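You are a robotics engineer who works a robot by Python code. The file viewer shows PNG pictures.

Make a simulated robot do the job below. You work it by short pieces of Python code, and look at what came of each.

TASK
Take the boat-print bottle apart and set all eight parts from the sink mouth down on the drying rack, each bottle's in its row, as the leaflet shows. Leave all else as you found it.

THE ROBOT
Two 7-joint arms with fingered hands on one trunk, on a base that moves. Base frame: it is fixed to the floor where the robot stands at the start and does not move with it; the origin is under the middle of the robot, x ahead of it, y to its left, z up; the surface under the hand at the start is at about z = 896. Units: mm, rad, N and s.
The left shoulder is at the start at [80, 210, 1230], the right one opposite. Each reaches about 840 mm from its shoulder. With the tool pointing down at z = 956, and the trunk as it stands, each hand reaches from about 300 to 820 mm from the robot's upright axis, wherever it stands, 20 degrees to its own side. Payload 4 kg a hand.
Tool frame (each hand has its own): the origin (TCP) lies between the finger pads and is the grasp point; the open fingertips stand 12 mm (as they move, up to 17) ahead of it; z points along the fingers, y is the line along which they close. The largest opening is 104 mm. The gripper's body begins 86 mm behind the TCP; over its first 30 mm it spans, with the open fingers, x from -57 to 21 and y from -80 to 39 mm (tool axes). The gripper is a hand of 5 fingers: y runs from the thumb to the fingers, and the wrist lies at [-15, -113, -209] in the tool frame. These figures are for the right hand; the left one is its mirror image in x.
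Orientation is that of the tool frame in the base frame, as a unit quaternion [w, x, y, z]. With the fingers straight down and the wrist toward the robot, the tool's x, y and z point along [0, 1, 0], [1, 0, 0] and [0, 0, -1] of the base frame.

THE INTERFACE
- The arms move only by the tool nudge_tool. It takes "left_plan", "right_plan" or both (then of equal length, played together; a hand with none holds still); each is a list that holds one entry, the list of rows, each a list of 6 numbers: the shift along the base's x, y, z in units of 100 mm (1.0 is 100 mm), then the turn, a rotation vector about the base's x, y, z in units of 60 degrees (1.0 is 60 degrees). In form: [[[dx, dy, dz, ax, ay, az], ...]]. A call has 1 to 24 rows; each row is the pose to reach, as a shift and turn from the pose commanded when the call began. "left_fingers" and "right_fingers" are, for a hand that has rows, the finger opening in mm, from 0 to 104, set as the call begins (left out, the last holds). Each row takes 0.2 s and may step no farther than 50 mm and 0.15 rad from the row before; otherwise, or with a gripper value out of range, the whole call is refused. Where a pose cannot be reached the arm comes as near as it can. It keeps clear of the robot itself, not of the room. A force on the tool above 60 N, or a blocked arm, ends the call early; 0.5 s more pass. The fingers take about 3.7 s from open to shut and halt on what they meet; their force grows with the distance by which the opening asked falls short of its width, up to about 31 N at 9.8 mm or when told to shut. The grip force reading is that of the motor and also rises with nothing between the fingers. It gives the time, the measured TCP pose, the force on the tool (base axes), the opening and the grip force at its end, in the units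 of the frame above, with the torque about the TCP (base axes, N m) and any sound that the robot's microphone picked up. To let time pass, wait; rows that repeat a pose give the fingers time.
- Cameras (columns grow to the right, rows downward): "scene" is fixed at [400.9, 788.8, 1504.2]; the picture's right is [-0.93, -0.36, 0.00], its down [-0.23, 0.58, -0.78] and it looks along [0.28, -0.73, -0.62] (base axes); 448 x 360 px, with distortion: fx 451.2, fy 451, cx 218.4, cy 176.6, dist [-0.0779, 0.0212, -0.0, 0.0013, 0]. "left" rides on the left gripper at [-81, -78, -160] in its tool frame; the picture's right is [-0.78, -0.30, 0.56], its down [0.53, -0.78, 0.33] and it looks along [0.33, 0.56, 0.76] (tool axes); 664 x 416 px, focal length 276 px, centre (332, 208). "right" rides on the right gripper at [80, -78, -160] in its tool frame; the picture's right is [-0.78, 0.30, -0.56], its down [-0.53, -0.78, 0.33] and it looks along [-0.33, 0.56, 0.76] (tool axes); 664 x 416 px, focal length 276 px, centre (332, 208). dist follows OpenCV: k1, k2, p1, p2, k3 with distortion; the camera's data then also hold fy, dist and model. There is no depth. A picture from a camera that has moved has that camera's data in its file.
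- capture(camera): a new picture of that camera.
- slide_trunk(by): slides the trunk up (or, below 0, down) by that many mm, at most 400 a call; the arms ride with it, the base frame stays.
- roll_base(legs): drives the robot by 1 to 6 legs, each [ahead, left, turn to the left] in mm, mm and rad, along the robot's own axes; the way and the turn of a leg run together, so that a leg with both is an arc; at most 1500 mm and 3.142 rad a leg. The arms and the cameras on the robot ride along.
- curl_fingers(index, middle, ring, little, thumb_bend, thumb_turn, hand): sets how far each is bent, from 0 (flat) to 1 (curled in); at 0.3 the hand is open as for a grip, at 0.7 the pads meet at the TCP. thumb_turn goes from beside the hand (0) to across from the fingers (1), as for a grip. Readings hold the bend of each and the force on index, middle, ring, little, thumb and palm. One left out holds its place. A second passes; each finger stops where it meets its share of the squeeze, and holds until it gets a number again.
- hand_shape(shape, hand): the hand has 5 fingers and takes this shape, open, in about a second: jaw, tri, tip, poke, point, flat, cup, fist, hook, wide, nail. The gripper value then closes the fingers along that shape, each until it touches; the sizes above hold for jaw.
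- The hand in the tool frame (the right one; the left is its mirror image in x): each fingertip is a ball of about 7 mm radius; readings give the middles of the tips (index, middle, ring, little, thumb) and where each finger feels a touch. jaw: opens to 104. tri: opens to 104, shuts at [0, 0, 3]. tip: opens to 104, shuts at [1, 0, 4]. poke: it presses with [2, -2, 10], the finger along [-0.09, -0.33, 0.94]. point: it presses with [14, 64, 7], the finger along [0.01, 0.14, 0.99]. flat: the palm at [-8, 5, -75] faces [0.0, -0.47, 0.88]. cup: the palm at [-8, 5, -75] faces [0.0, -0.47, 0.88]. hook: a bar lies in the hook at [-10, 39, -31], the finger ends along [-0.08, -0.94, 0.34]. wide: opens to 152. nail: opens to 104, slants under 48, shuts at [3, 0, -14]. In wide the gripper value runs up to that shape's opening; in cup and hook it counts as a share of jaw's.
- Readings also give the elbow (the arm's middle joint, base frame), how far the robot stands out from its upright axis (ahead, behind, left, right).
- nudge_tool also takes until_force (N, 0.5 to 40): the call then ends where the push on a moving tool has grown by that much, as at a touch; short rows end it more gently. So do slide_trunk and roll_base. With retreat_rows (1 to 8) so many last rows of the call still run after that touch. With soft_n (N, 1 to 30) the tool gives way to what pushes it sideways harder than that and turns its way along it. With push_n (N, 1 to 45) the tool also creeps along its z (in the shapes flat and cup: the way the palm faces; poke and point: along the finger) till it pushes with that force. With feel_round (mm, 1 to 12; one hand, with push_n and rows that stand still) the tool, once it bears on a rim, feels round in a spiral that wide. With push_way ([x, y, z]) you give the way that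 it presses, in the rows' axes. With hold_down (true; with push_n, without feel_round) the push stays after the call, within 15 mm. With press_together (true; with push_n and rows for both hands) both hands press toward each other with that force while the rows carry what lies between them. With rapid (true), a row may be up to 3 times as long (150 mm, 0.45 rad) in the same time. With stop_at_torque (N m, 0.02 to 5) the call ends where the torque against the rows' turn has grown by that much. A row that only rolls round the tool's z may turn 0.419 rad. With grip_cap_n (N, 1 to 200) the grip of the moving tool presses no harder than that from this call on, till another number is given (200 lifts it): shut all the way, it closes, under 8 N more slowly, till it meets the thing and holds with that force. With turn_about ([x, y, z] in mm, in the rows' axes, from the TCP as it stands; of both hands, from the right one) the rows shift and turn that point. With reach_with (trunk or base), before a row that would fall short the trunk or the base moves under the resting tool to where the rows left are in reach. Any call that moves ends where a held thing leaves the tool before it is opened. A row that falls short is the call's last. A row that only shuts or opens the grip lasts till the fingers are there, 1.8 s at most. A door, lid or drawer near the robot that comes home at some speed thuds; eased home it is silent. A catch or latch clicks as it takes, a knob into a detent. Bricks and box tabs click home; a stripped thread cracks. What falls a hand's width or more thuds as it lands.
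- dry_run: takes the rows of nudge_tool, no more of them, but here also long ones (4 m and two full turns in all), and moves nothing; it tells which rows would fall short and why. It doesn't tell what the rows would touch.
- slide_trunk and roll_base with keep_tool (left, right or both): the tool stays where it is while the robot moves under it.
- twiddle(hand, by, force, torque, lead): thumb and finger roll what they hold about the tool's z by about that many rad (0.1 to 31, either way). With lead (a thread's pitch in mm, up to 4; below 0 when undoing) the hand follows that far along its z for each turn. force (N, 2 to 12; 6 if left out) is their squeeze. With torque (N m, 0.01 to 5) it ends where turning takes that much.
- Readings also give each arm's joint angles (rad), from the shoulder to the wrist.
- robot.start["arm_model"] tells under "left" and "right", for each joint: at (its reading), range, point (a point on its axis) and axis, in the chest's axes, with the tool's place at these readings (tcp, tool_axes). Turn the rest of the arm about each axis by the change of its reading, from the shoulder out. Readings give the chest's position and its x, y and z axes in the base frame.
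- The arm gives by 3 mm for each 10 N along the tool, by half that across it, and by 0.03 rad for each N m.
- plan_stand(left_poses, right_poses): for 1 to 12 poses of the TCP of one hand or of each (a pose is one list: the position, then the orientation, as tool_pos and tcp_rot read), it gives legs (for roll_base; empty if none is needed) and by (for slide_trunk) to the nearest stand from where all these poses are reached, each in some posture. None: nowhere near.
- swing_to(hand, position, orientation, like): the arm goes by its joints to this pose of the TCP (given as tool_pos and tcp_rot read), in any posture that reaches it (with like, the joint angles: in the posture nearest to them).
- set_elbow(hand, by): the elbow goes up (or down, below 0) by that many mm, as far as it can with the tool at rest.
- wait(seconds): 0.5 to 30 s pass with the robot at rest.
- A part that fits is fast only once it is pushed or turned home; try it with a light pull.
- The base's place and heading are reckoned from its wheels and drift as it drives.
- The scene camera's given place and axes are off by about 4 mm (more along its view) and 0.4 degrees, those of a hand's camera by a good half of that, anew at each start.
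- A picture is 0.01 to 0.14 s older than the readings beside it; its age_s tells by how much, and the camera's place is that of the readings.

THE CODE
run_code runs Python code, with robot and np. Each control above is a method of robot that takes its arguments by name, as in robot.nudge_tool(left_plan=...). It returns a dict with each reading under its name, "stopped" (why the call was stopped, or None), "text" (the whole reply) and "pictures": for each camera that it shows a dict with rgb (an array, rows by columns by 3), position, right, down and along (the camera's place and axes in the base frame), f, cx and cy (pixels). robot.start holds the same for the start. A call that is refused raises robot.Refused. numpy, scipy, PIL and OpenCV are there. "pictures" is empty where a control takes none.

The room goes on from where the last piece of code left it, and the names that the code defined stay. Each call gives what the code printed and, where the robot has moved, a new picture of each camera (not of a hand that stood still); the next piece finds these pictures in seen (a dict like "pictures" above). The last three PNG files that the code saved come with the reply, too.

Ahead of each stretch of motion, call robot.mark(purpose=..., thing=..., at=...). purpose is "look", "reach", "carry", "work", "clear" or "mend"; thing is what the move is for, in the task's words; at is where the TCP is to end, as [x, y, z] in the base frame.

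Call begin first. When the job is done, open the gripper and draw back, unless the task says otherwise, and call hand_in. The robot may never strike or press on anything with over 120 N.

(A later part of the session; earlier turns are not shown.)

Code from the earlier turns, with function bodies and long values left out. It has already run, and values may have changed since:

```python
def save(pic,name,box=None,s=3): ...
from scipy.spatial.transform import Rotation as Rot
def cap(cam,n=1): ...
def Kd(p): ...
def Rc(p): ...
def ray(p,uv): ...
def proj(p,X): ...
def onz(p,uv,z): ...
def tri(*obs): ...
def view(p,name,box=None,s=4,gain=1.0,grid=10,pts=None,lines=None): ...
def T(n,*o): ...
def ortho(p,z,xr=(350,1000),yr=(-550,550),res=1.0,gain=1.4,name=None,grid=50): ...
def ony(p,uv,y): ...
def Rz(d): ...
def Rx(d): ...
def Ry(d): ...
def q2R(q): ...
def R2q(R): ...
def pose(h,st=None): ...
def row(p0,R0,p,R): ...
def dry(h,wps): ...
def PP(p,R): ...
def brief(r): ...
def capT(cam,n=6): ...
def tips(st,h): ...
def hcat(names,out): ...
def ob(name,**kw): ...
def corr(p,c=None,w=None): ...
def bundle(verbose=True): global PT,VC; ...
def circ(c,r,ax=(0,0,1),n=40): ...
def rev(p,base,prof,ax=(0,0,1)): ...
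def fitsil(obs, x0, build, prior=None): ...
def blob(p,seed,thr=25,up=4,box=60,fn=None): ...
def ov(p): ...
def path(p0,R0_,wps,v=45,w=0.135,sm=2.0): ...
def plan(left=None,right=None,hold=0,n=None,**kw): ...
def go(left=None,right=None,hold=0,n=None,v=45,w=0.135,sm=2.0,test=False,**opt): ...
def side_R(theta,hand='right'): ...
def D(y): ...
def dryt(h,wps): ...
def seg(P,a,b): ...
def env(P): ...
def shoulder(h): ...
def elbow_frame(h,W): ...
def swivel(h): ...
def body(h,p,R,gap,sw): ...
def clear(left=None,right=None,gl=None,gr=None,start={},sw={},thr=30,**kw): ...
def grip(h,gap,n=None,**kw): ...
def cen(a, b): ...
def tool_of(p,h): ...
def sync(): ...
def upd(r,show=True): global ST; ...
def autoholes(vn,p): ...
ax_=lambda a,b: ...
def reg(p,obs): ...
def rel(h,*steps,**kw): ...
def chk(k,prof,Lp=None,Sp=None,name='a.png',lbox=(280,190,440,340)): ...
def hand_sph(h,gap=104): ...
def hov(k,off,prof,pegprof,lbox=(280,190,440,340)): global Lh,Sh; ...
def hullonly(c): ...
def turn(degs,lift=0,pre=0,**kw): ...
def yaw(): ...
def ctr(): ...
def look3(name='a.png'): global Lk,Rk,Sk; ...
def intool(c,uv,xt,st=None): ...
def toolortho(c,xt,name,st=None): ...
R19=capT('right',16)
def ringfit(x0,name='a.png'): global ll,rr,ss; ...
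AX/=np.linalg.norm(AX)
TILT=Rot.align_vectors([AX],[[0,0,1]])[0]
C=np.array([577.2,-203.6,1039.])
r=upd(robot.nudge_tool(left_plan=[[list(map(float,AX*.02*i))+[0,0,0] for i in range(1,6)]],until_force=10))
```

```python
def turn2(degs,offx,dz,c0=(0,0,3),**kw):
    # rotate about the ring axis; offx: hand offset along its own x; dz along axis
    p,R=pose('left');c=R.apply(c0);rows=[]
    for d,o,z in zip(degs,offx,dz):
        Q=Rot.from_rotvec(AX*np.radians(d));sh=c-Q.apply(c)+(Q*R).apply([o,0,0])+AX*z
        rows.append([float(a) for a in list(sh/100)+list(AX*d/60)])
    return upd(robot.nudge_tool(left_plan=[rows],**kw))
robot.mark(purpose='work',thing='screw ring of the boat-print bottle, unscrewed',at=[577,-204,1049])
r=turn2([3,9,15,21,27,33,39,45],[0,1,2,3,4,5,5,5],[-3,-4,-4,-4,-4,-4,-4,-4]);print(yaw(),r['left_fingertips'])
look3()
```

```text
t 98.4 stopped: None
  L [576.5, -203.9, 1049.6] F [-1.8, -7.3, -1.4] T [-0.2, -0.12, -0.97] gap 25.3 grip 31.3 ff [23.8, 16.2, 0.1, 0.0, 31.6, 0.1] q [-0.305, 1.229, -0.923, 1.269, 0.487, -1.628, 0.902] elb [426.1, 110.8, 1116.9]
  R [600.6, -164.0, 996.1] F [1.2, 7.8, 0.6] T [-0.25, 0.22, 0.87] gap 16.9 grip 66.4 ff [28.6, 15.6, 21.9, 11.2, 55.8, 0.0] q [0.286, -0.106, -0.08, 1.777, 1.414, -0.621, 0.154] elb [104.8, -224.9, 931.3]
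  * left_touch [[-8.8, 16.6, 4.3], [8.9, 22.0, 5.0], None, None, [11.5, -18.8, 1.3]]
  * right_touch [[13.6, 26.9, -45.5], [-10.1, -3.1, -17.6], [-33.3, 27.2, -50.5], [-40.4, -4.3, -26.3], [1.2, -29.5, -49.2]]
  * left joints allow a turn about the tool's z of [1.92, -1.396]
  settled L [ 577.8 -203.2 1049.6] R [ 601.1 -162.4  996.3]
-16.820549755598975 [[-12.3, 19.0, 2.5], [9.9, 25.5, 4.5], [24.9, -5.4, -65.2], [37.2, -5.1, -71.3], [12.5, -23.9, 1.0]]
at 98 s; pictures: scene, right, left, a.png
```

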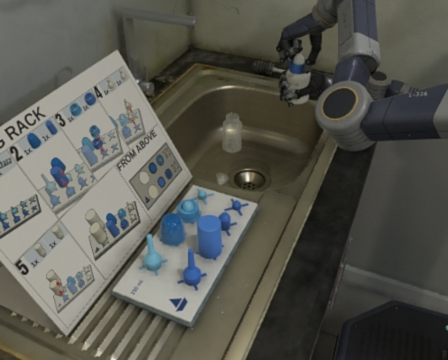

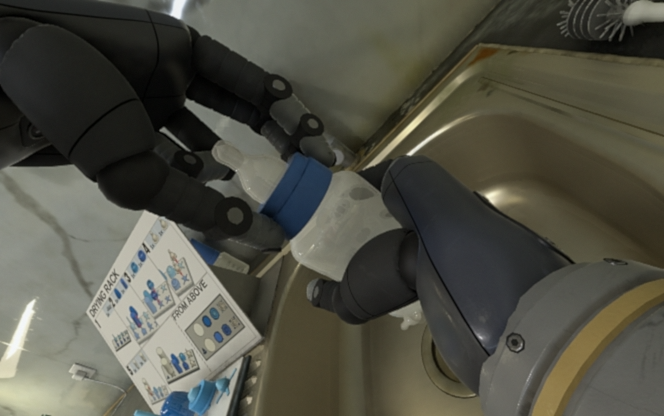

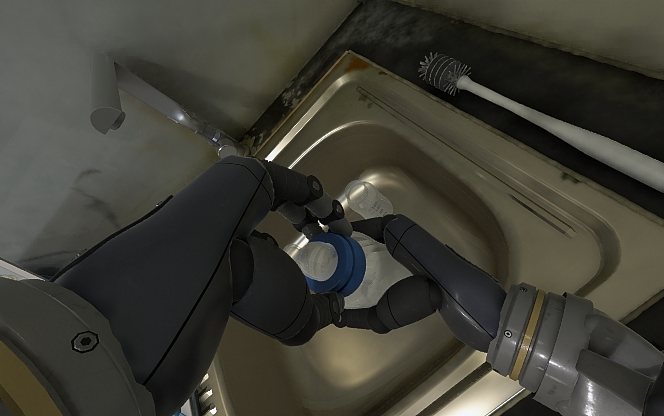

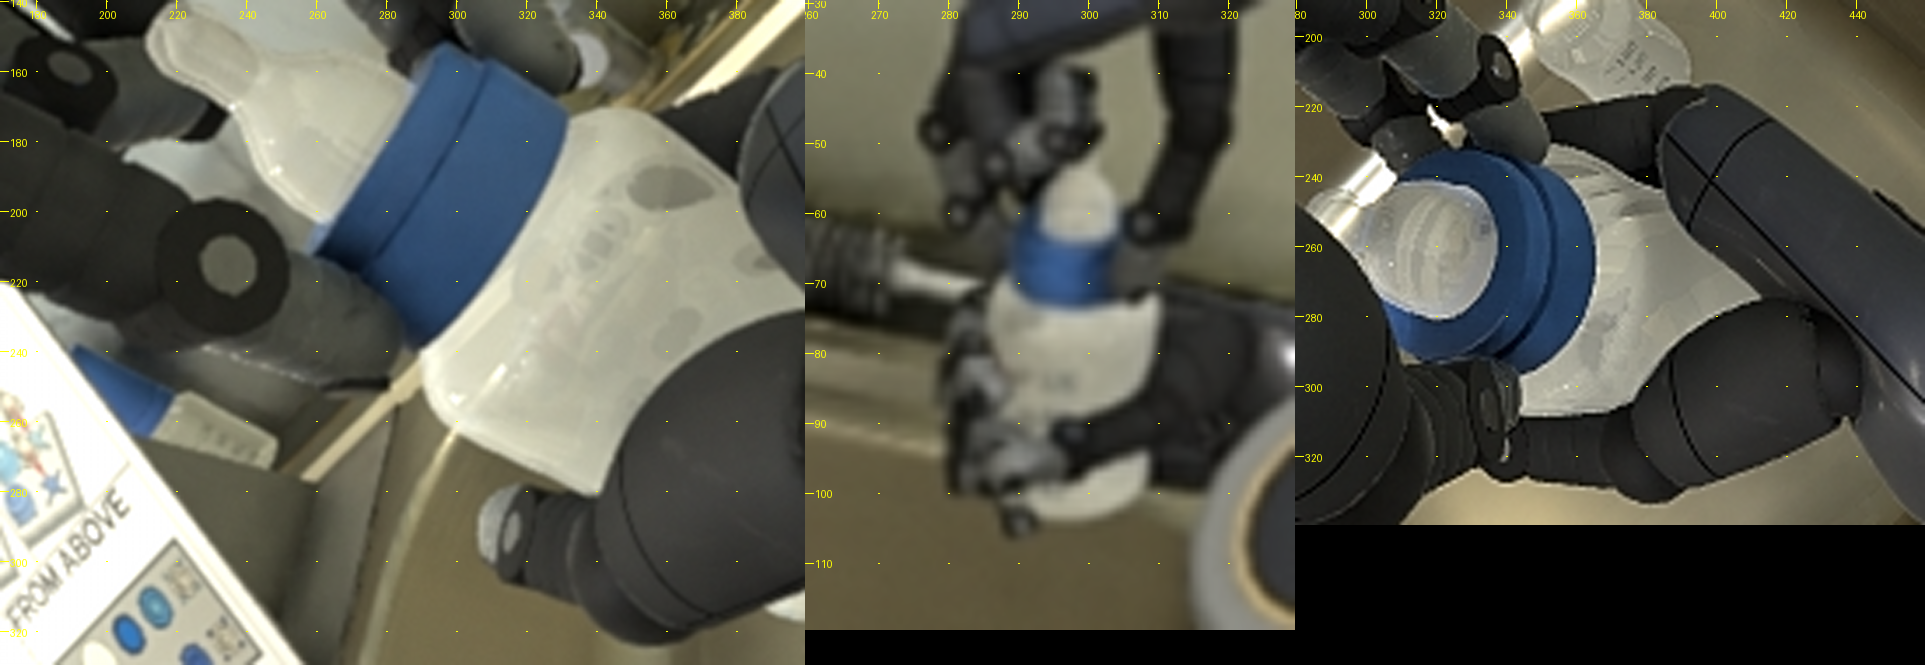

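```python
R20=capT('right',16)
from scipy.ndimage import map_coordinates,gaussian_filter1d
def prof(p,a,b,fn,w=2):
    a=np.array(a,float);b=np.array(b,float);L=np.linalg.norm(b-a);t=np.arange(0,L,.1);d=(b-a)/L;n=np.array([-d[1],d[0]]);g=fn(p['rgb'])
    return t,np.mean([map_coordinates(g,(a+np.outer(t,d)+k*n).T[::-1],order=3) for k in range(-w,w+1)],0)
def edge(p,a,b,fn):
    t,y=prof(p,a,b,fn);g=np.abs(gaussian_filter1d(y,8,order=1));return t[g.argmax()]
bl=lambda im:im[...,2]-im[...,0];br=lambda im:im.mean(2)
for nm,a,b,fn in(('ring bottom',(305,207),(322,219),bl),('ring bottom2',(292,226),(306,236),bl),('ring top',(270,178),(287,190),bl),('teat tip',(206,142),(220,151),br),('shoulder R',(345,164),(347,179),br),('shoulder L',(284,248),(298,250),br),('side L',(310,277),(316,262),br),('side R',(374,176),(366,188),br)):
    print(nm,round(edge(R19,a,b,fn),2),round(edge(R20,a,b,fn),2))
view(R19,'b.png',(205,130,390,285),5,1.5);view(R20,'c.png',(205,130,390,285),5,1.5);hcat(['b.png','c.png'],'a.png')
```

```text
ring bottom 11.5 10.2
ring bottom2 10.0 8.7
ring top 10.7 9.6
teat tip 8.8 8.2
shoulder R 6.2 4.4
shoulder L 7.8 7.0
side L 8.4 8.0
side R 7.7 8.3
at 98 s; pictures: a.png
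```

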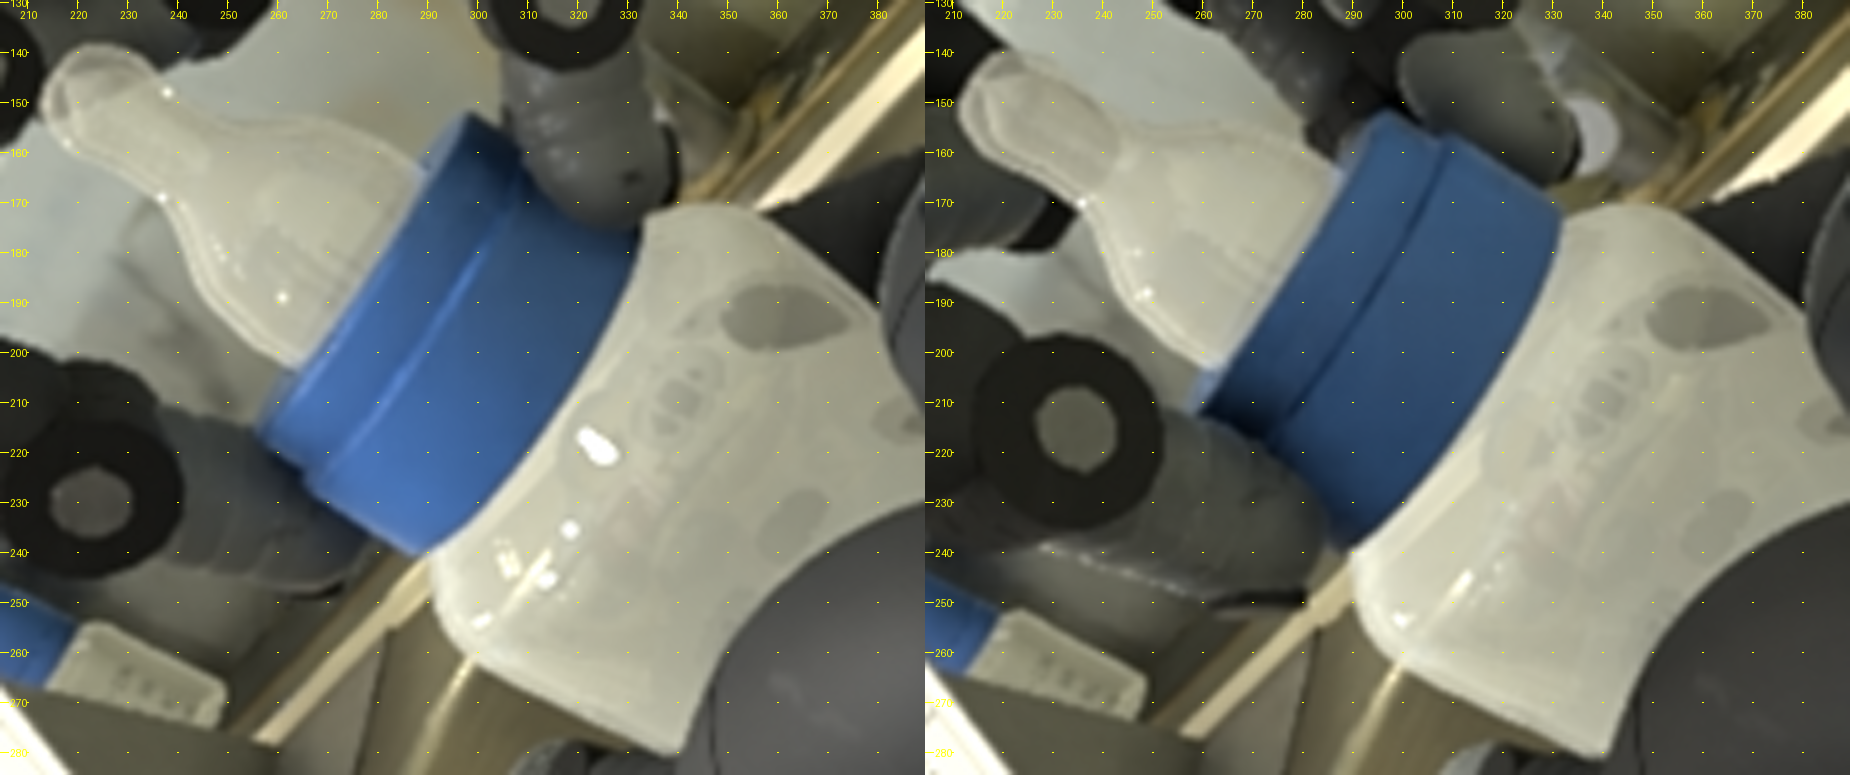

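```python
r=turn2([5,12,20,28,36,44,51,56],[0,-.5,-1,-1,-1,-1,-1,-1],[0,0,0,.1,.2,.3,.4,.5],c0=(-5,0,3));print(yaw(),r['left_fingertips'])
R21=capT('right',16)
EDG=(('ring bottom',(305,207),(322,219),bl),('ring bottom2',(292,226),(306,236),bl),('ring top',(270,178),(287,190),bl),('teat tip',(206,142),(220,151),br),('shoulder R',(345,164),(347,179),br),('shoulder L',(284,248),(298,250),br),('side L',(310,277),(316,262),br),('side R',(374,176),(366,188),br))
for nm,a,b,fn in EDG: print(nm,*[round(edge(q,a,b,fn),2) for q in(R19,R20,R21)])
look3()
```

```text
t 100.4 stopped: None
  L [575.0, -201.9, 1050.8] F [2.6, -3.6, 2.3] T [-0.07, 0.04, 0.05] gap 29.4 grip 30.7 ff [17.1, 17.7, 0.0, 0.1, 30.9, 0.0] q [-0.665, 1.401, -0.855, 0.705, 0.26, -2.011, 1.691] elb [397.0, 12.2, 1168.2]
  R [600.0, -167.1, 996.5] F [-3.8, 4.4, -3.1] T [-0.04, -0.29, -0.27] gap 17.0 grip 66.1 ff [25.5, 14.1, 22.6, 11.7, 57.9, 0.0] q [0.284, -0.124, -0.089, 1.785, 1.442, -0.572, 0.124] elb [102.1, -222.6, 933.7]
  * left_touch [[-8.4, 20.6, 4.2], [8.4, 21.3, 4.0], None, None, [-0.4, -20.9, 2.9]]
  * right_touch [[13.6, 26.7, -45.7], [-9.2, -3.0, -18.1], [-33.1, 27.0, -49.6], [-40.0, -3.7, -25.1], [2.4, -27.2, -51.1]]
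  * left joints allow a turn about the tool's z of [2.967, -0.349]
  settled L [ 575.1 -203.6 1050.2] R [ 601.3 -165.9  996.6]
41.39232898445048 [[-10.6, 24.1, 3.7], [11.3, 23.5, 4.0], [24.9, -5.4, -65.2], [37.2, -5.1, -71.3], [-1.1, -25.7, 2.7]]
ring bottom 11.5 10.2 9.9
ring bottom2 10.0 8.7 8.6
ring top 10.7 9.6 8.3
teat tip 8.8 8.2 8.2
shoulder R 6.2 4.4 6.4
shoulder L 7.8 7.0 5.1
side L 8.4 8.0 7.5
side R 7.7 8.3 8.1
at 100 s; pictures: scene, right, left, a.png
```

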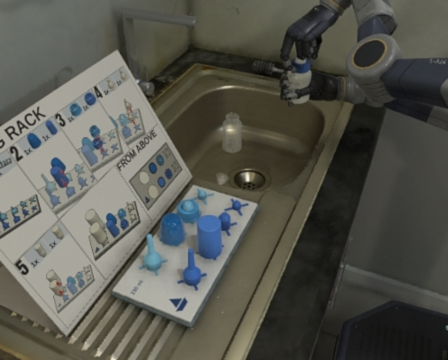

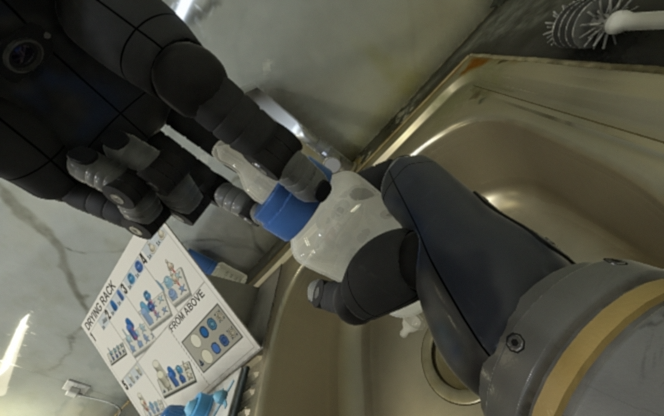

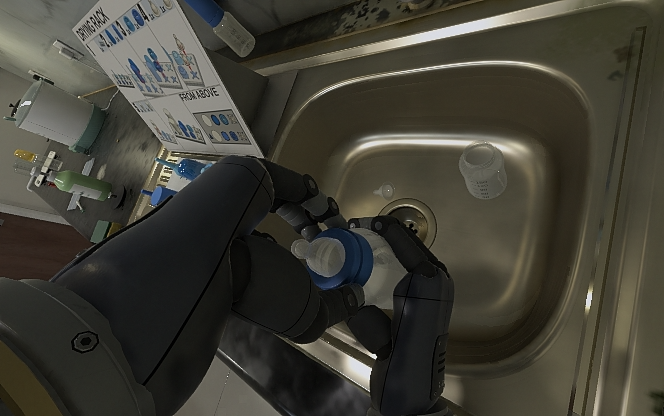

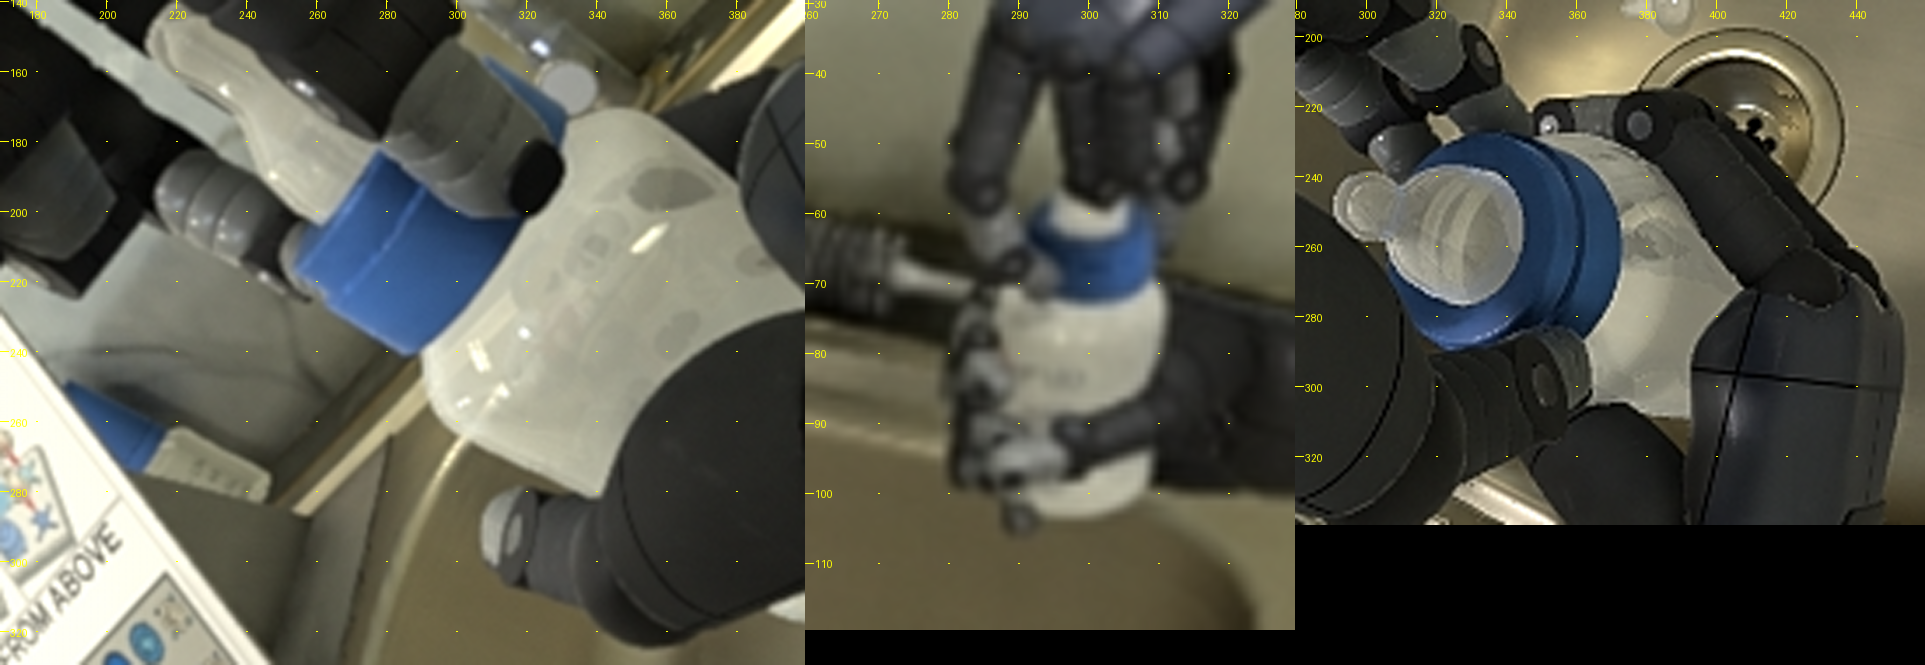

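```python
r=grip('left',58,n=1)
C=np.array([576.8,-204.8,1049.])
r=go([(C,TILT*D(25)),(C,TILT*D(-98))],w=.145,sm=1)
xr=ringfit([577,-204,1037,2,1])
```

```text
t 102.3 stopped: None
  L [575.1, -201.6, 1051.1] F [0.6, 0.0, 0.0] T [0.03, 0.02, -0.03] gap 58.2 grip 0.1 ff [0.0, 0.0, 0.0, 0.0, 0.1, 0.0] q [-0.667, 1.403, -0.855, 0.702, 0.26, -2.011, 1.689] elb [394.8, 9.1, 1168.0]
  R [600.1, -170.0, 998.1] F [0.1, 0.3, 0.0] T [-0.04, -0.03, 0.01] gap 16.8 grip 65.4 ff [28.5, 14.1, 21.6, 11.0, 55.7, 0.1] q [0.288, -0.119, -0.082, 1.785, 1.426, -0.581, 0.143] elb [101.8, -224.8, 937.6]
  * left_mean force [1.2, -1.23, 0.44]
  * right_mean force [-0.87, 1.08, -0.61]
  * right_touch [[14.3, 27.3, -45.0], [-10.5, -3.4, -17.2], [-33.1, 27.1, -50.2], [-39.8, -4.2, -25.8], [1.9, -28.1, -51.6]]
  * left joints allow a turn about the tool's z of [2.967, -0.349]
  settled L [ 575.2 -203.3 1050.5] R [ 602.2 -169.3  997.2]
t 106.3 stopped: None
  L [576.5, -203.7, 1047.7] F [0.2, 0.7, 0.2] T [-0.02, 0.0, -0.03] gap 58.2 grip 0.0 ff [0.0, 0.0, 0.1, 0.0, 0.1, 0.1] q [-0.248, 1.292, -0.728, 0.852, 1.295, -1.503, -0.815] elb [431.7, 123.9, 1131.7]
  R [600.1, -169.6, 998.1] F [0.4, 0.0, -0.3] T [0.01, 0.0, 0.01] gap 16.8 grip 65.7 ff [28.4, 14.1, 21.5, 10.9, 55.8, 0.0] q [0.288, -0.12, -0.082, 1.787, 1.426, -0.583, 0.143] elb [102.6, -223.7, 932.5]
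  * right_touch [[13.8, 26.9, -45.6], [-10.2, -2.6, -17.4], [-33.0, 26.9, -50.1], [-39.9, -4.0, -24.4], [1.1, -27.5, -50.8]]
  * left joints allow a turn about the tool's z of [0.524, -2.793]
  settled L [ 576.4 -203.3 1047.3] R [ 602.2 -169.   997.2]
ring [ 576.7 -204.9 1039.1    1.7    1.7] 2.8677920976072064
at 106 s; pictures: scene, left, a.png
```

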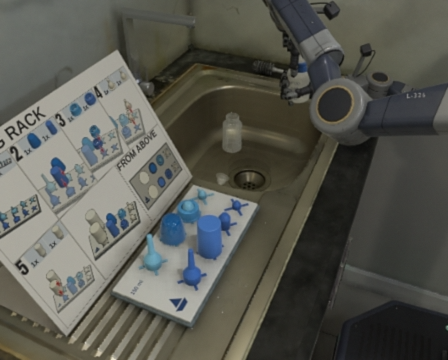

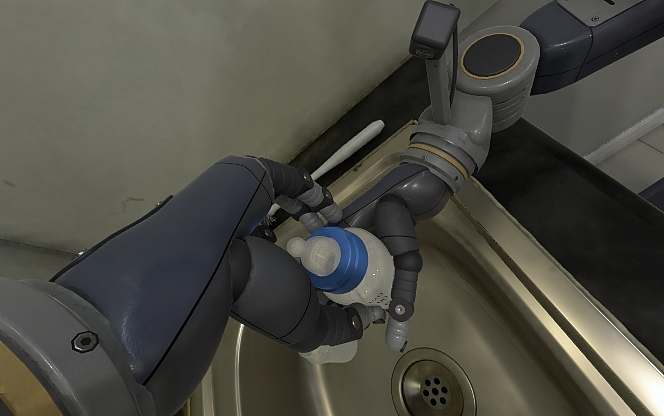

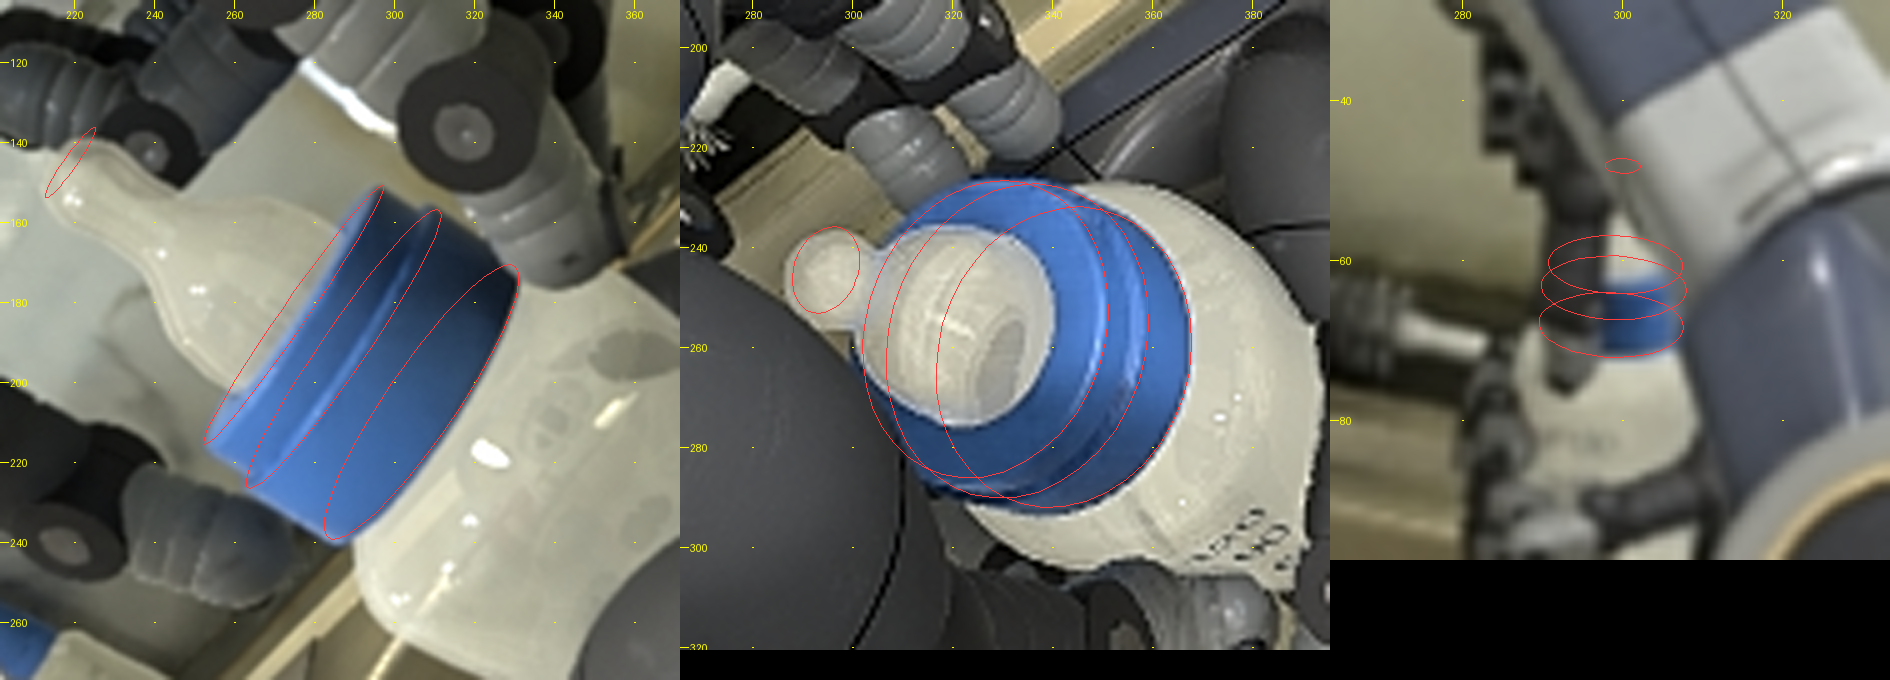

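```python
r=upd(robot.nudge_tool(left_plan=[[[.004,-.012,.025,0,0,0]]*2],left_fingers=0,grip_cap_n=14));print(r['left_fingertips'])
if r['left_grip_force']<8: r=grip('left',0,n=1)
def stroke():
    dg=list(np.cumsum([4]+[8.2]*15+[3]));n=len(dg)
    r=turn2(dg+[dg[-1]]*2,[0]*(n+2),list(np.linspace(0,1.5,n))+[4.5,7.5],c0=(0,-1,3));print(yaw(),r['left_fingertips']);return r
r=stroke();look3()
```

```text
t 107.1 stopped: None
  L [576.9, -204.5, 1050.9] F [0.1, -0.9, 0.6] T [0.0, 0.0, 0.03] gap 41.0 grip 0.1 ff [0.5, 0.8, 0.0, 0.0, 0.3, 0.0] q [-0.251, 1.295, -0.726, 0.85, 1.295, -1.504, -0.81] elb [435.5, 124.1, 1133.2]
  R [601.3, -167.9, 996.8] F [-0.9, 0.2, -0.8] T [-0.03, -0.03, -0.05] gap 16.8 grip 65.1 ff [28.0, 14.1, 21.5, 11.0, 55.7, 0.0] q [0.288, -0.12, -0.082, 1.787, 1.426, -0.583, 0.143] elb [102.6, -223.7, 932.5]
  * left_touch [[-5.6, 21.1, 5.2], [5.6, 21.4, 4.7], None, None, None]
  * right_touch [[13.9, 27.6, -45.0], [-9.7, -2.7, -18.3], [-33.3, 28.0, -49.9], [-39.8, -4.0, -24.2], [1.9, -27.6, -51.5]]
  * left joints allow a turn about the tool's z of [0.524, -2.793]
  settled L [ 577.6 -204.5 1049.5] R [ 602.2 -169.2  997. ]
[[-8.8, 25.7, 3.3], [9.3, 27.2, 3.6], [25.5, -6.9, -54.6], [35.8, -8.4, -62.6], [0.2, -29.4, 3.2]]
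t 107.8 stopped: None
  L [577.0, -204.5, 1050.8] F [-0.6, -0.7, 0.9] T [-0.02, -0.01, -0.02] gap 35.9 grip 10.9 ff [4.8, 4.6, 0.0, 0.0, 8.3, 0.1] q [-0.251, 1.295, -0.726, 0.85, 1.295, -1.504, -0.81] elb [433.7, 123.3, 1133.2]
  R [601.3, -167.8, 996.8] F [0.9, 2.2, -0.3] T [-0.03, 0.02, 0.02] gap 16.8 grip 65.5 ff [27.9, 14.2, 21.6, 11.1, 55.6, 0.2] q [0.288, -0.12, -0.084, 1.787, 1.422, -0.581, 0.145] elb [102.6, -223.7, 932.5]
  * left_mean force [-0.1, -1.64, -0.15]
  * left_touch [[-5.7, 19.4, 5.4], [7.2, 21.2, 3.4], None, None, [0.2, -21.9, 1.8]]
  * right_mean force [-0.06, 1.25, -0.33]
  * right_touch [[15.1, 27.1, -44.9], [-10.3, -2.9, -17.7], [-32.2, 27.6, -50.4], [-39.5, -3.7, -24.7], [2.1, -27.6, -50.6]]
  * left joints allow a turn about the tool's z of [0.524, -2.793]
  settled L [ 577.6 -204.5 1049.4] R [ 602.4 -169.   997. ]
t 111.9 stopped: None
  L [577.3, -203.1, 1054.5] F [0.1, -2.6, -5.3] T [-0.05, 0.05, -0.03] gap 35.1 grip 14.2 ff [6.8, 4.9, 0.0, 0.0, 12.4, 0.1] q [-0.611, 1.377, -0.867, 0.817, 0.274, -1.972, 1.555] elb [401.3, 26.3, 1157.7]
  R [600.7, -167.8, 998.8] F [-1.2, 2.9, 5.7] T [-0.3, 0.07, -0.04] gap 16.8 grip 64.5 ff [26.9, 14.4, 21.8, 9.9, 56.1, 0.1] q [0.286, -0.119, -0.086, 1.792, 1.415, -0.579, 0.148] elb [98.5, -225.9, 935.1]
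  * left_touch [[-7.4, 20.5, 4.4], [6.0, 20.6, 3.5], None, None, [-0.8, -22.6, 2.8]]
  * right_touch [[13.7, 26.6, -44.7], [-10.1, -2.9, -18.4], [-33.3, 26.8, -50.9], [-39.9, -4.0, -24.8], [1.5, -28.2, -51.3]]
  * left joints allow a turn about the tool's z of [2.793, -0.524]
  settled L [ 576.7 -202.4 1054.3] R [ 602.  -167.7  998.7]
31.62102593551066 [[-9.3, 24.2, 4.3], [9.8, 25.1, 4.2], [25.2, -4.5, -64.9], [36.9, -6.6, -70.8], [-1.5, -27.0, 2.9]]
at 112 s; pictures: scene, left, a.png
```

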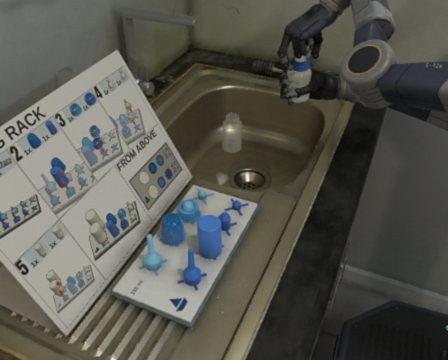

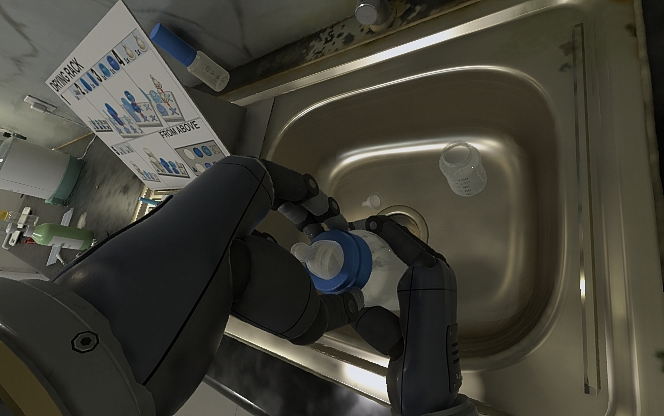

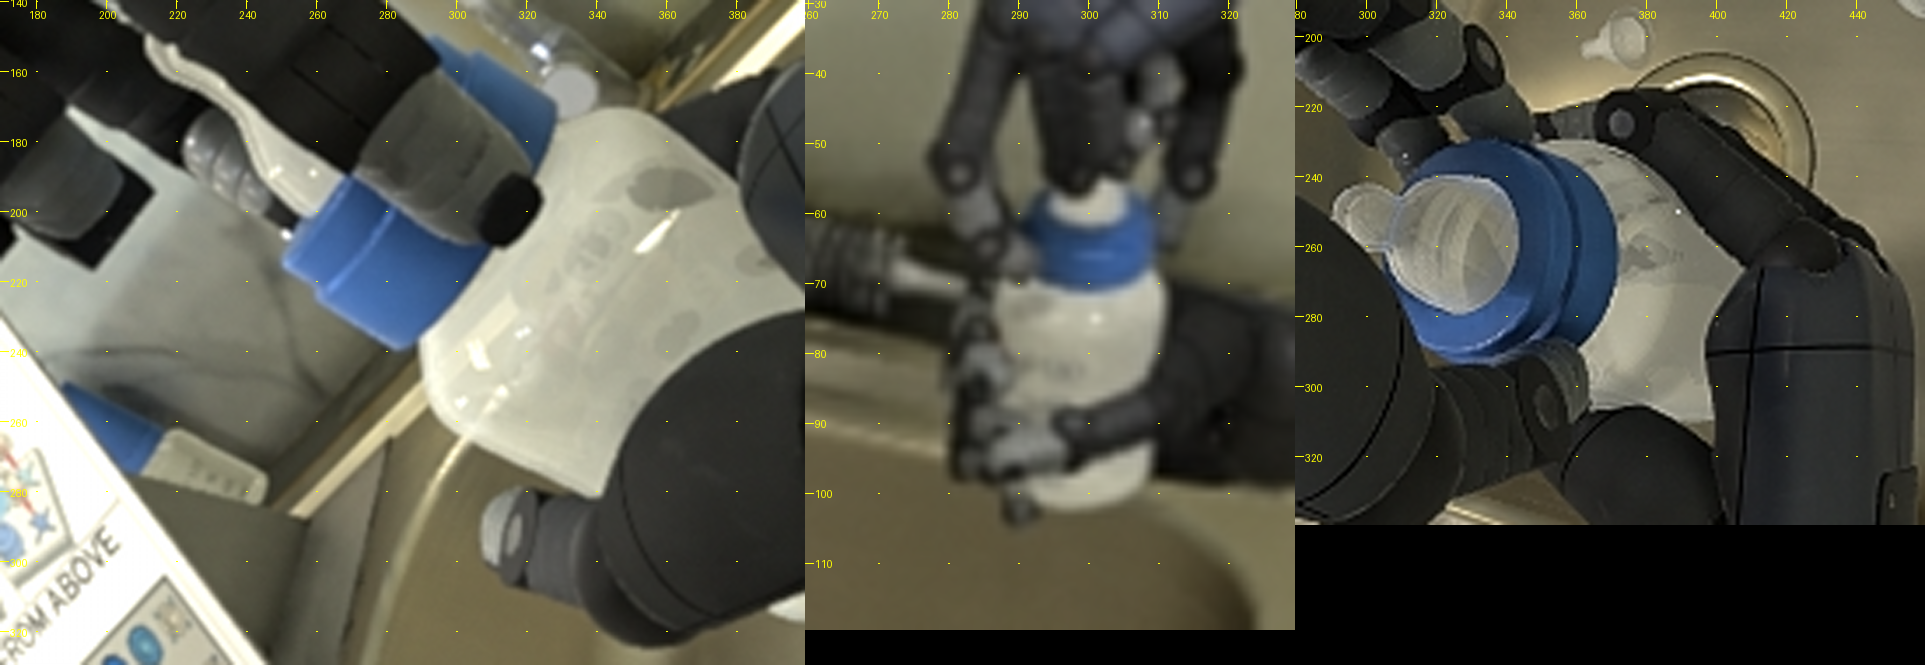

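```python
def back():
    dg=list(-np.cumsum([4]+[8.2]*15+[3]));n=len(dg)
    return turn2([0,0,0,0]+dg,[0]*(n+4),[-4,-6,-6,-6]+[-6]*n,c0=(0,-1,3),left_fingers=56)
def regrip():
    return upd(robot.nudge_tool(left_plan=[[[0]*6]],left_fingers=0,grip_cap_n=14))
r=back();r=regrip();print(r['left_fingertips'])
r=stroke();look3()
```

```text
t 116.4 stopped: None
  L [576.1, -203.3, 1051.8] F [-0.3, -0.4, 0.1] T [-0.04, -0.02, 0.0] gap 54.9 grip 0.1 ff [0.1, 0.0, 0.0, 0.0, 0.0, 0.1] q [-0.244, 1.309, -0.75, 0.852, 1.312, -1.501, -0.798] elb [435.8, 125.3, 1136.6]
  R [602.7, -167.9, 997.6] F [0.1, -0.6, -0.2] T [-0.01, -0.06, -0.02] gap 16.8 grip 64.6 ff [28.6, 14.1, 21.2, 10.6, 55.6, 0.0] q [0.288, -0.12, -0.082, 1.787, 1.424, -0.583, 0.145] elb [104.5, -224.7, 930.6]
  * right_touch [[14.3, 27.1, -45.2], [-10.0, -3.4, -18.5], [-33.4, 26.7, -51.0], [-40.5, -5.0, -24.6], [1.7, -27.9, -50.6]]
  * left joints allow a turn about the tool's z of [0.524, -2.793]
  settled L [ 577.8 -204.5 1052.5] R [ 601.2 -168.6  997.7]
t 117.9 stopped: None
  L [575.9, -203.6, 1052.0] F [-0.4, -0.1, 0.3] T [-0.03, 0.01, -0.02] gap 35.2 grip 10.0 ff [3.5, 5.0, 0.0, 0.1, 7.2, 0.0] q [-0.246, 1.309, -0.75, 0.853, 1.312, -1.499, -0.796] elb [435.8, 125.3, 1136.6]
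  R [602.8, -167.5, 997.4] F [0.7, 0.4, -1.2] T [0.02, 0.01, 0.03] gap 16.8 grip 64.5 ff [28.5, 14.2, 21.2, 10.9, 55.1, 0.1] q [0.288, -0.12, -0.084, 1.787, 1.422, -0.581, 0.147] elb [100.2, -226.7, 929.9]
  * left_mean force [0.24, -0.61, 0.4]
  * left_touch [[-7.4, 19.8, 4.2], [8.0, 20.2, 5.4], None, None, [0.1, -21.2, 3.3]]
  * right_mean force [0.13, 0.79, -0.46]
  * right_touch [[14.0, 26.9, -44.6], [-9.7, -2.9, -17.9], [-33.2, 26.3, -51.2], [-39.7, -3.8, -24.6], [2.1, -27.8, -51.1]]
  * left joints allow a turn about the tool's z of [0.524, -2.793]
  settled L [ 577.5 -204.8 1052.7] R [ 601.3 -168.2  997.5]
[[-9.6, 24.2, 4.0], [9.5, 24.7, 4.4], [24.3, -7.5, -59.9], [35.7, -8.3, -64.8], [0.2, -27.2, 3.1]]
t 122.0 stopped: None
  L [577.7, -204.3, 1056.7] F [0.3, -4.0, -3.7] T [-0.12, 0.09, -0.04] gap 34.8 grip 14.4 ff [5.3, 6.2, 0.1, 0.0, 13.1, 0.0] q [-0.602, 1.391, -0.909, 0.819, 0.316, -1.969, 1.578] elb [405.3, 28.6, 1166.0]
  R [600.2, -166.7, 999.1] F [-0.8, 4.0, 3.7] T [-0.26, -0.06, -0.09] gap 17.1 grip 65.2 ff [26.3, 14.2, 22.2, 10.2, 56.8, 0.0] q [0.284, -0.12, -0.087, 1.789, 1.428, -0.576, 0.136] elb [103.4, -224.8, 935.1]
  * left_touch [[-6.6, 18.5, 4.4], [8.4, 20.9, 4.1], None, None, [-0.2, -22.1, 3.3]]
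  * right_touch [[14.0, 26.2, -45.2], [-9.6, -3.1, -17.2], [-33.0, 27.7, -50.9], [-39.8, -4.7, -25.0], [2.0, -29.1, -50.5]]
  * left joints allow a turn about the tool's z of [2.793, -0.524]
  settled L [ 577.4 -203.5 1056.1] R [ 601.3 -167.2  999. ]
32.058898087893624 [[-8.7, 23.3, 3.5], [8.5, 23.4, 4.0], [25.3, -4.0, -65.8], [36.3, -6.7, -70.1], [0.2, -27.2, 3.1]]
at 122 s; pictures: scene, a.png
```

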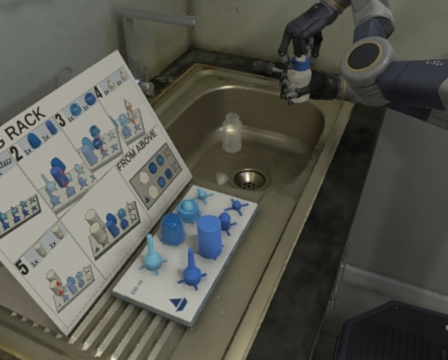

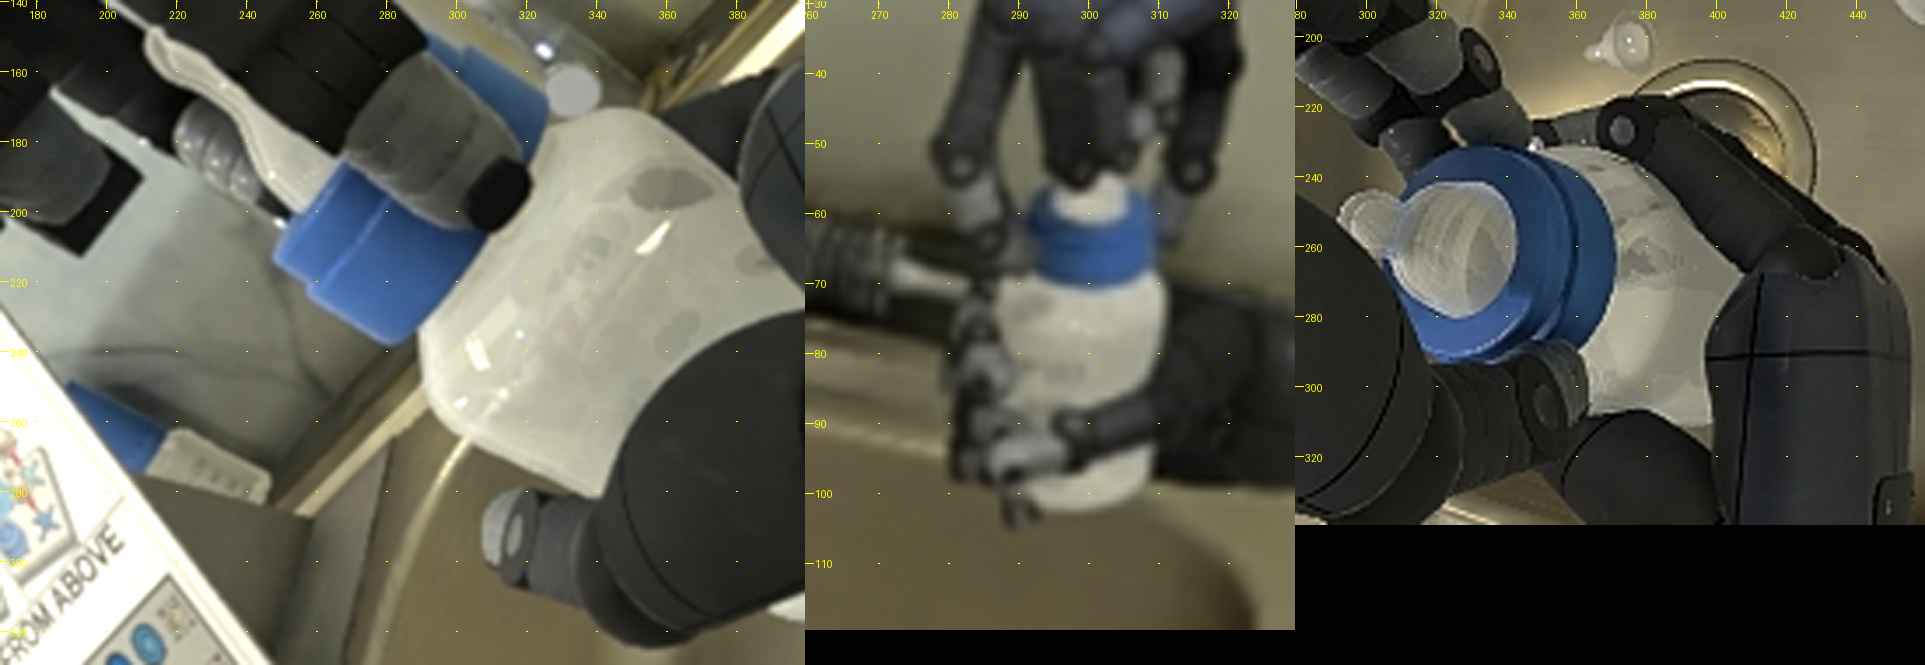

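```python
r=back();r=regrip()
r=stroke();look3()
```

```text
t 126.4 stopped: None
  L [575.8, -204.3, 1052.8] F [0.7, 1.1, -0.1] T [0.0, -0.03, -0.03] gap 55.7 grip 0.0 ff [0.0, 0.1, 0.0, 0.1, 0.1, 0.0] q [-0.25, 1.312, -0.745, 0.846, 1.311, -1.503, -0.798] elb [437.0, 122.5, 1137.5]
  R [601.6, -169.6, 996.8] F [-0.9, -1.1, -0.4] T [0.0, 0.0, -0.01] gap 17.1 grip 65.1 ff [28.9, 13.9, 21.3, 10.7, 55.7, 0.0] q [0.288, -0.12, -0.082, 1.789, 1.424, -0.583, 0.147] elb [102.5, -223.1, 935.6]
  * right_touch [[14.4, 26.9, -45.1], [-10.7, -2.8, -18.5], [-32.7, 26.4, -51.4], [-40.5, -4.2, -24.8], [2.0, -28.1, -51.2]]
  * left joints allow a turn about the tool's z of [0.524, -2.793]
  settled L [ 577.8 -204.4 1052.3] R [ 600.9 -168.4  997.3]
t 128.1 stopped: None
  L [575.9, -204.3, 1052.5] F [-0.3, 0.4, -0.2] T [-0.05, 0.01, -0.03] gap 36.4 grip 14.1 ff [5.8, 6.9, 0.1, 0.0, 12.2, 0.0] q [-0.248, 1.311, -0.745, 0.848, 1.309, -1.501, -0.794] elb [437.0, 122.5, 1137.5]
  R [601.7, -169.3, 996.9] F [-0.4, 0.1, 0.3] T [0.0, -0.01, 0.02] gap 16.9 grip 65.3 ff [28.8, 14.0, 21.0, 10.6, 55.7, 0.0] q [0.288, -0.119, -0.082, 1.789, 1.422, -0.581, 0.148] elb [101.0, -226.9, 932.3]
  * left_mean force [-0.16, -0.27, 0.08]
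  * left_touch [[-8.1, 18.6, 4.2], [6.9, 19.5, 3.9], None, None, [0.5, -22.1, 3.6]]
  * right_mean force [-0.02, 0.32, 0.02]
  * right_touch [[14.2, 26.9, -44.8], [-10.0, -2.7, -18.1], [-32.9, 27.1, -51.1], [-39.7, -4.0, -25.6], [1.8, -28.1, -51.3]]
  * left joints allow a turn about the tool's z of [0.524, -2.793]
  settled L [ 576.  -202.9 1053.2] R [ 601.  -168.2  997.4]
t 132.4 stopped: None
  L [576.2, -202.8, 1059.3] F [1.4, -2.0, 0.0] T [0.0, -0.04, -0.03] gap 35.6 grip 14.1 ff [6.3, 6.4, 0.0, 0.0, 13.2, 0.0] q [-0.602, 1.396, -0.901, 0.822, 0.312, -1.977, 1.573] elb [405.6, 26.8, 1161.0]
  R [601.5, -169.1, 997.2] F [-1.0, 2.4, 0.5] T [-0.19, -0.05, -0.06] gap 17.1 grip 64.7 ff [27.4, 14.0, 21.3, 10.6, 56.4, 0.0] q [0.286, -0.12, -0.086, 1.791, 1.419, -0.578, 0.145] elb [100.3, -228.3, 932.4]
  * left_touch [[-8.1, 18.7, 3.7], [6.8, 20.7, 4.2], None, None, [-0.3, -21.6, 3.3]]
  * right_touch [[14.2, 27.2, -45.1], [-10.3, -2.8, -17.9], [-33.4, 26.9, -50.9], [-40.3, -4.6, -25.2], [1.6, -27.8, -50.7]]
  * left joints allow a turn about the tool's z of [2.793, -0.524]
  settled L [ 578.7 -204.1 1058.4] R [ 602.4 -167.5  998.1]
31.899854059347525 [[-9.2, 23.9, 3.3], [7.3, 23.9, 3.8], [25.0, -4.7, -65.7], [37.4, -5.6, -70.1], [-1.1, -26.5, 3.5]]
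at 132 s; pictures: scene, a.png
```

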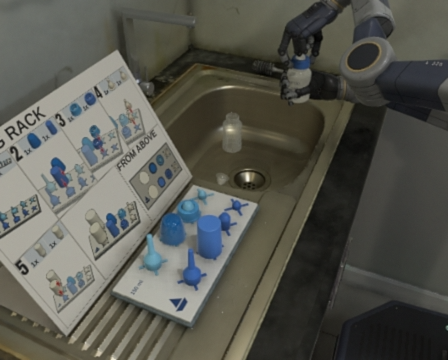

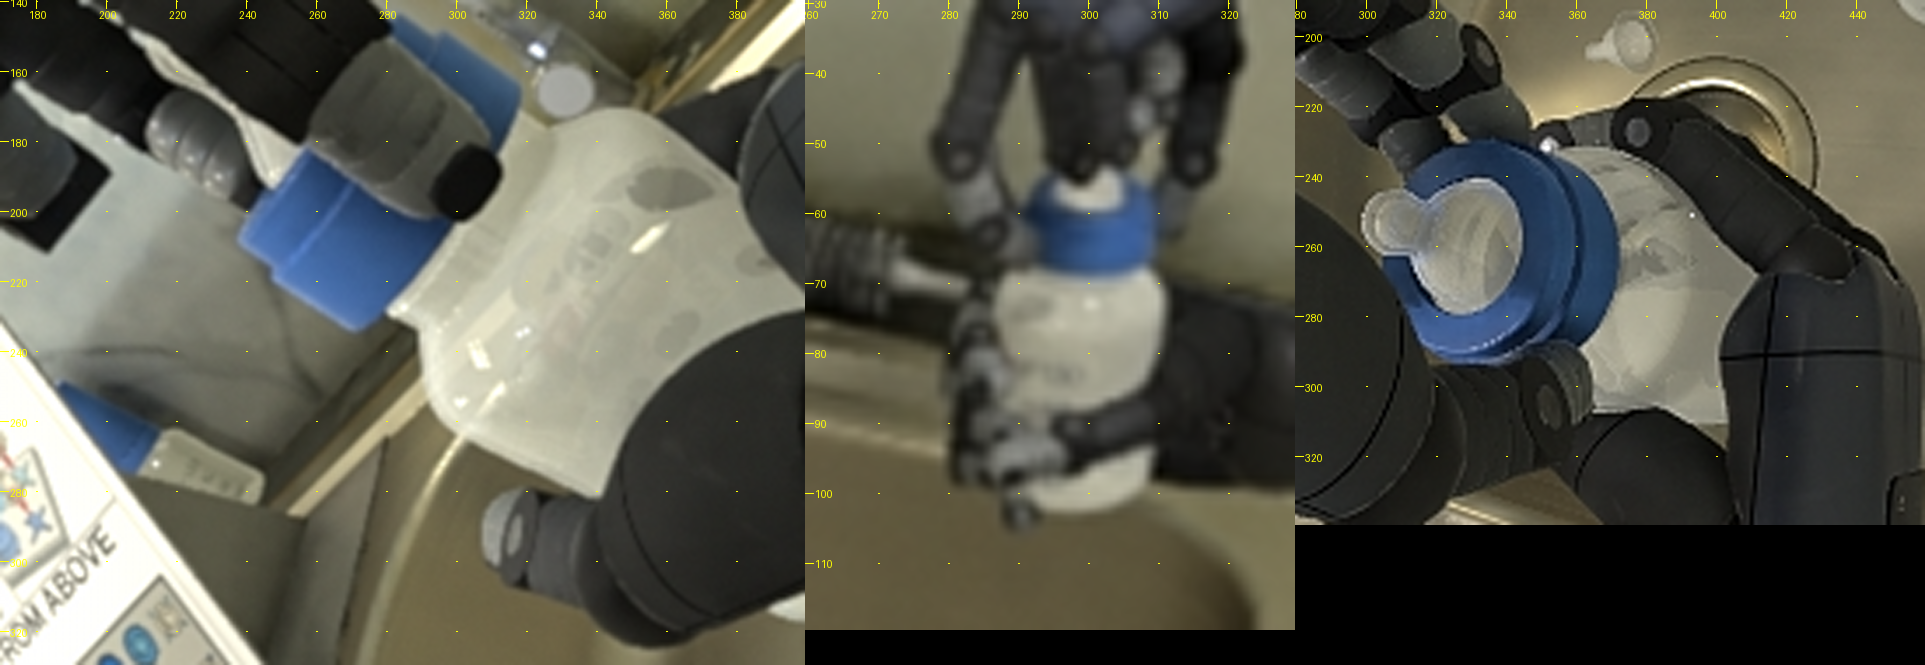

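```python
robot.mark(purpose='carry',thing='boat bottle ring to its peg in the boat row',at=[604,230,924])
p,R=pose('left')
r=go([(p+[.8,-1.3,0]+AX*4,R,3),(p+[.8,-1.3,0]+AX*20,R,5)],sm=1)
look3()
```

```text
t 133.9 stopped: None
  L [578.6, -203.4, 1079.5] F [0.1, 1.5, 0.1] T [-0.02, 0.0, 0.0] gap 35.8 grip 9.6 ff [3.9, 4.8, 0.1, 0.1, 9.0, 0.1] q [-0.609, 1.44, -0.887, 0.799, 0.316, -1.991, 1.541] elb [405.9, 23.7, 1178.6]
  R [601.6, -169.9, 996.8] F [-0.5, 0.8, -0.2] T [-0.02, 0.01, -0.01] gap 17.1 grip 65.6 ff [29.1, 14.0, 21.0, 10.4, 55.9, 0.1] q [0.288, -0.119, -0.082, 1.787, 1.424, -0.581, 0.147] elb [100.3, -228.3, 932.4]
  * left_touch [[-8.0, 19.5, 4.3], [8.5, 19.7, 5.3], None, None, [1.1, -22.3, 3.5]]
  * right_touch [[14.4, 27.1, -45.0], [-9.5, -2.9, -18.0], [-33.0, 26.7, -51.5], [-39.4, -3.6, -24.5], [1.9, -27.9, -51.0]]
  * left joints allow a turn about the tool's z of [2.793, -0.524]
  settled L [ 579.8 -204.3 1079.5] R [ 601.7 -168.3  997.9]
at 134 s; pictures: scene, left, a.png
```

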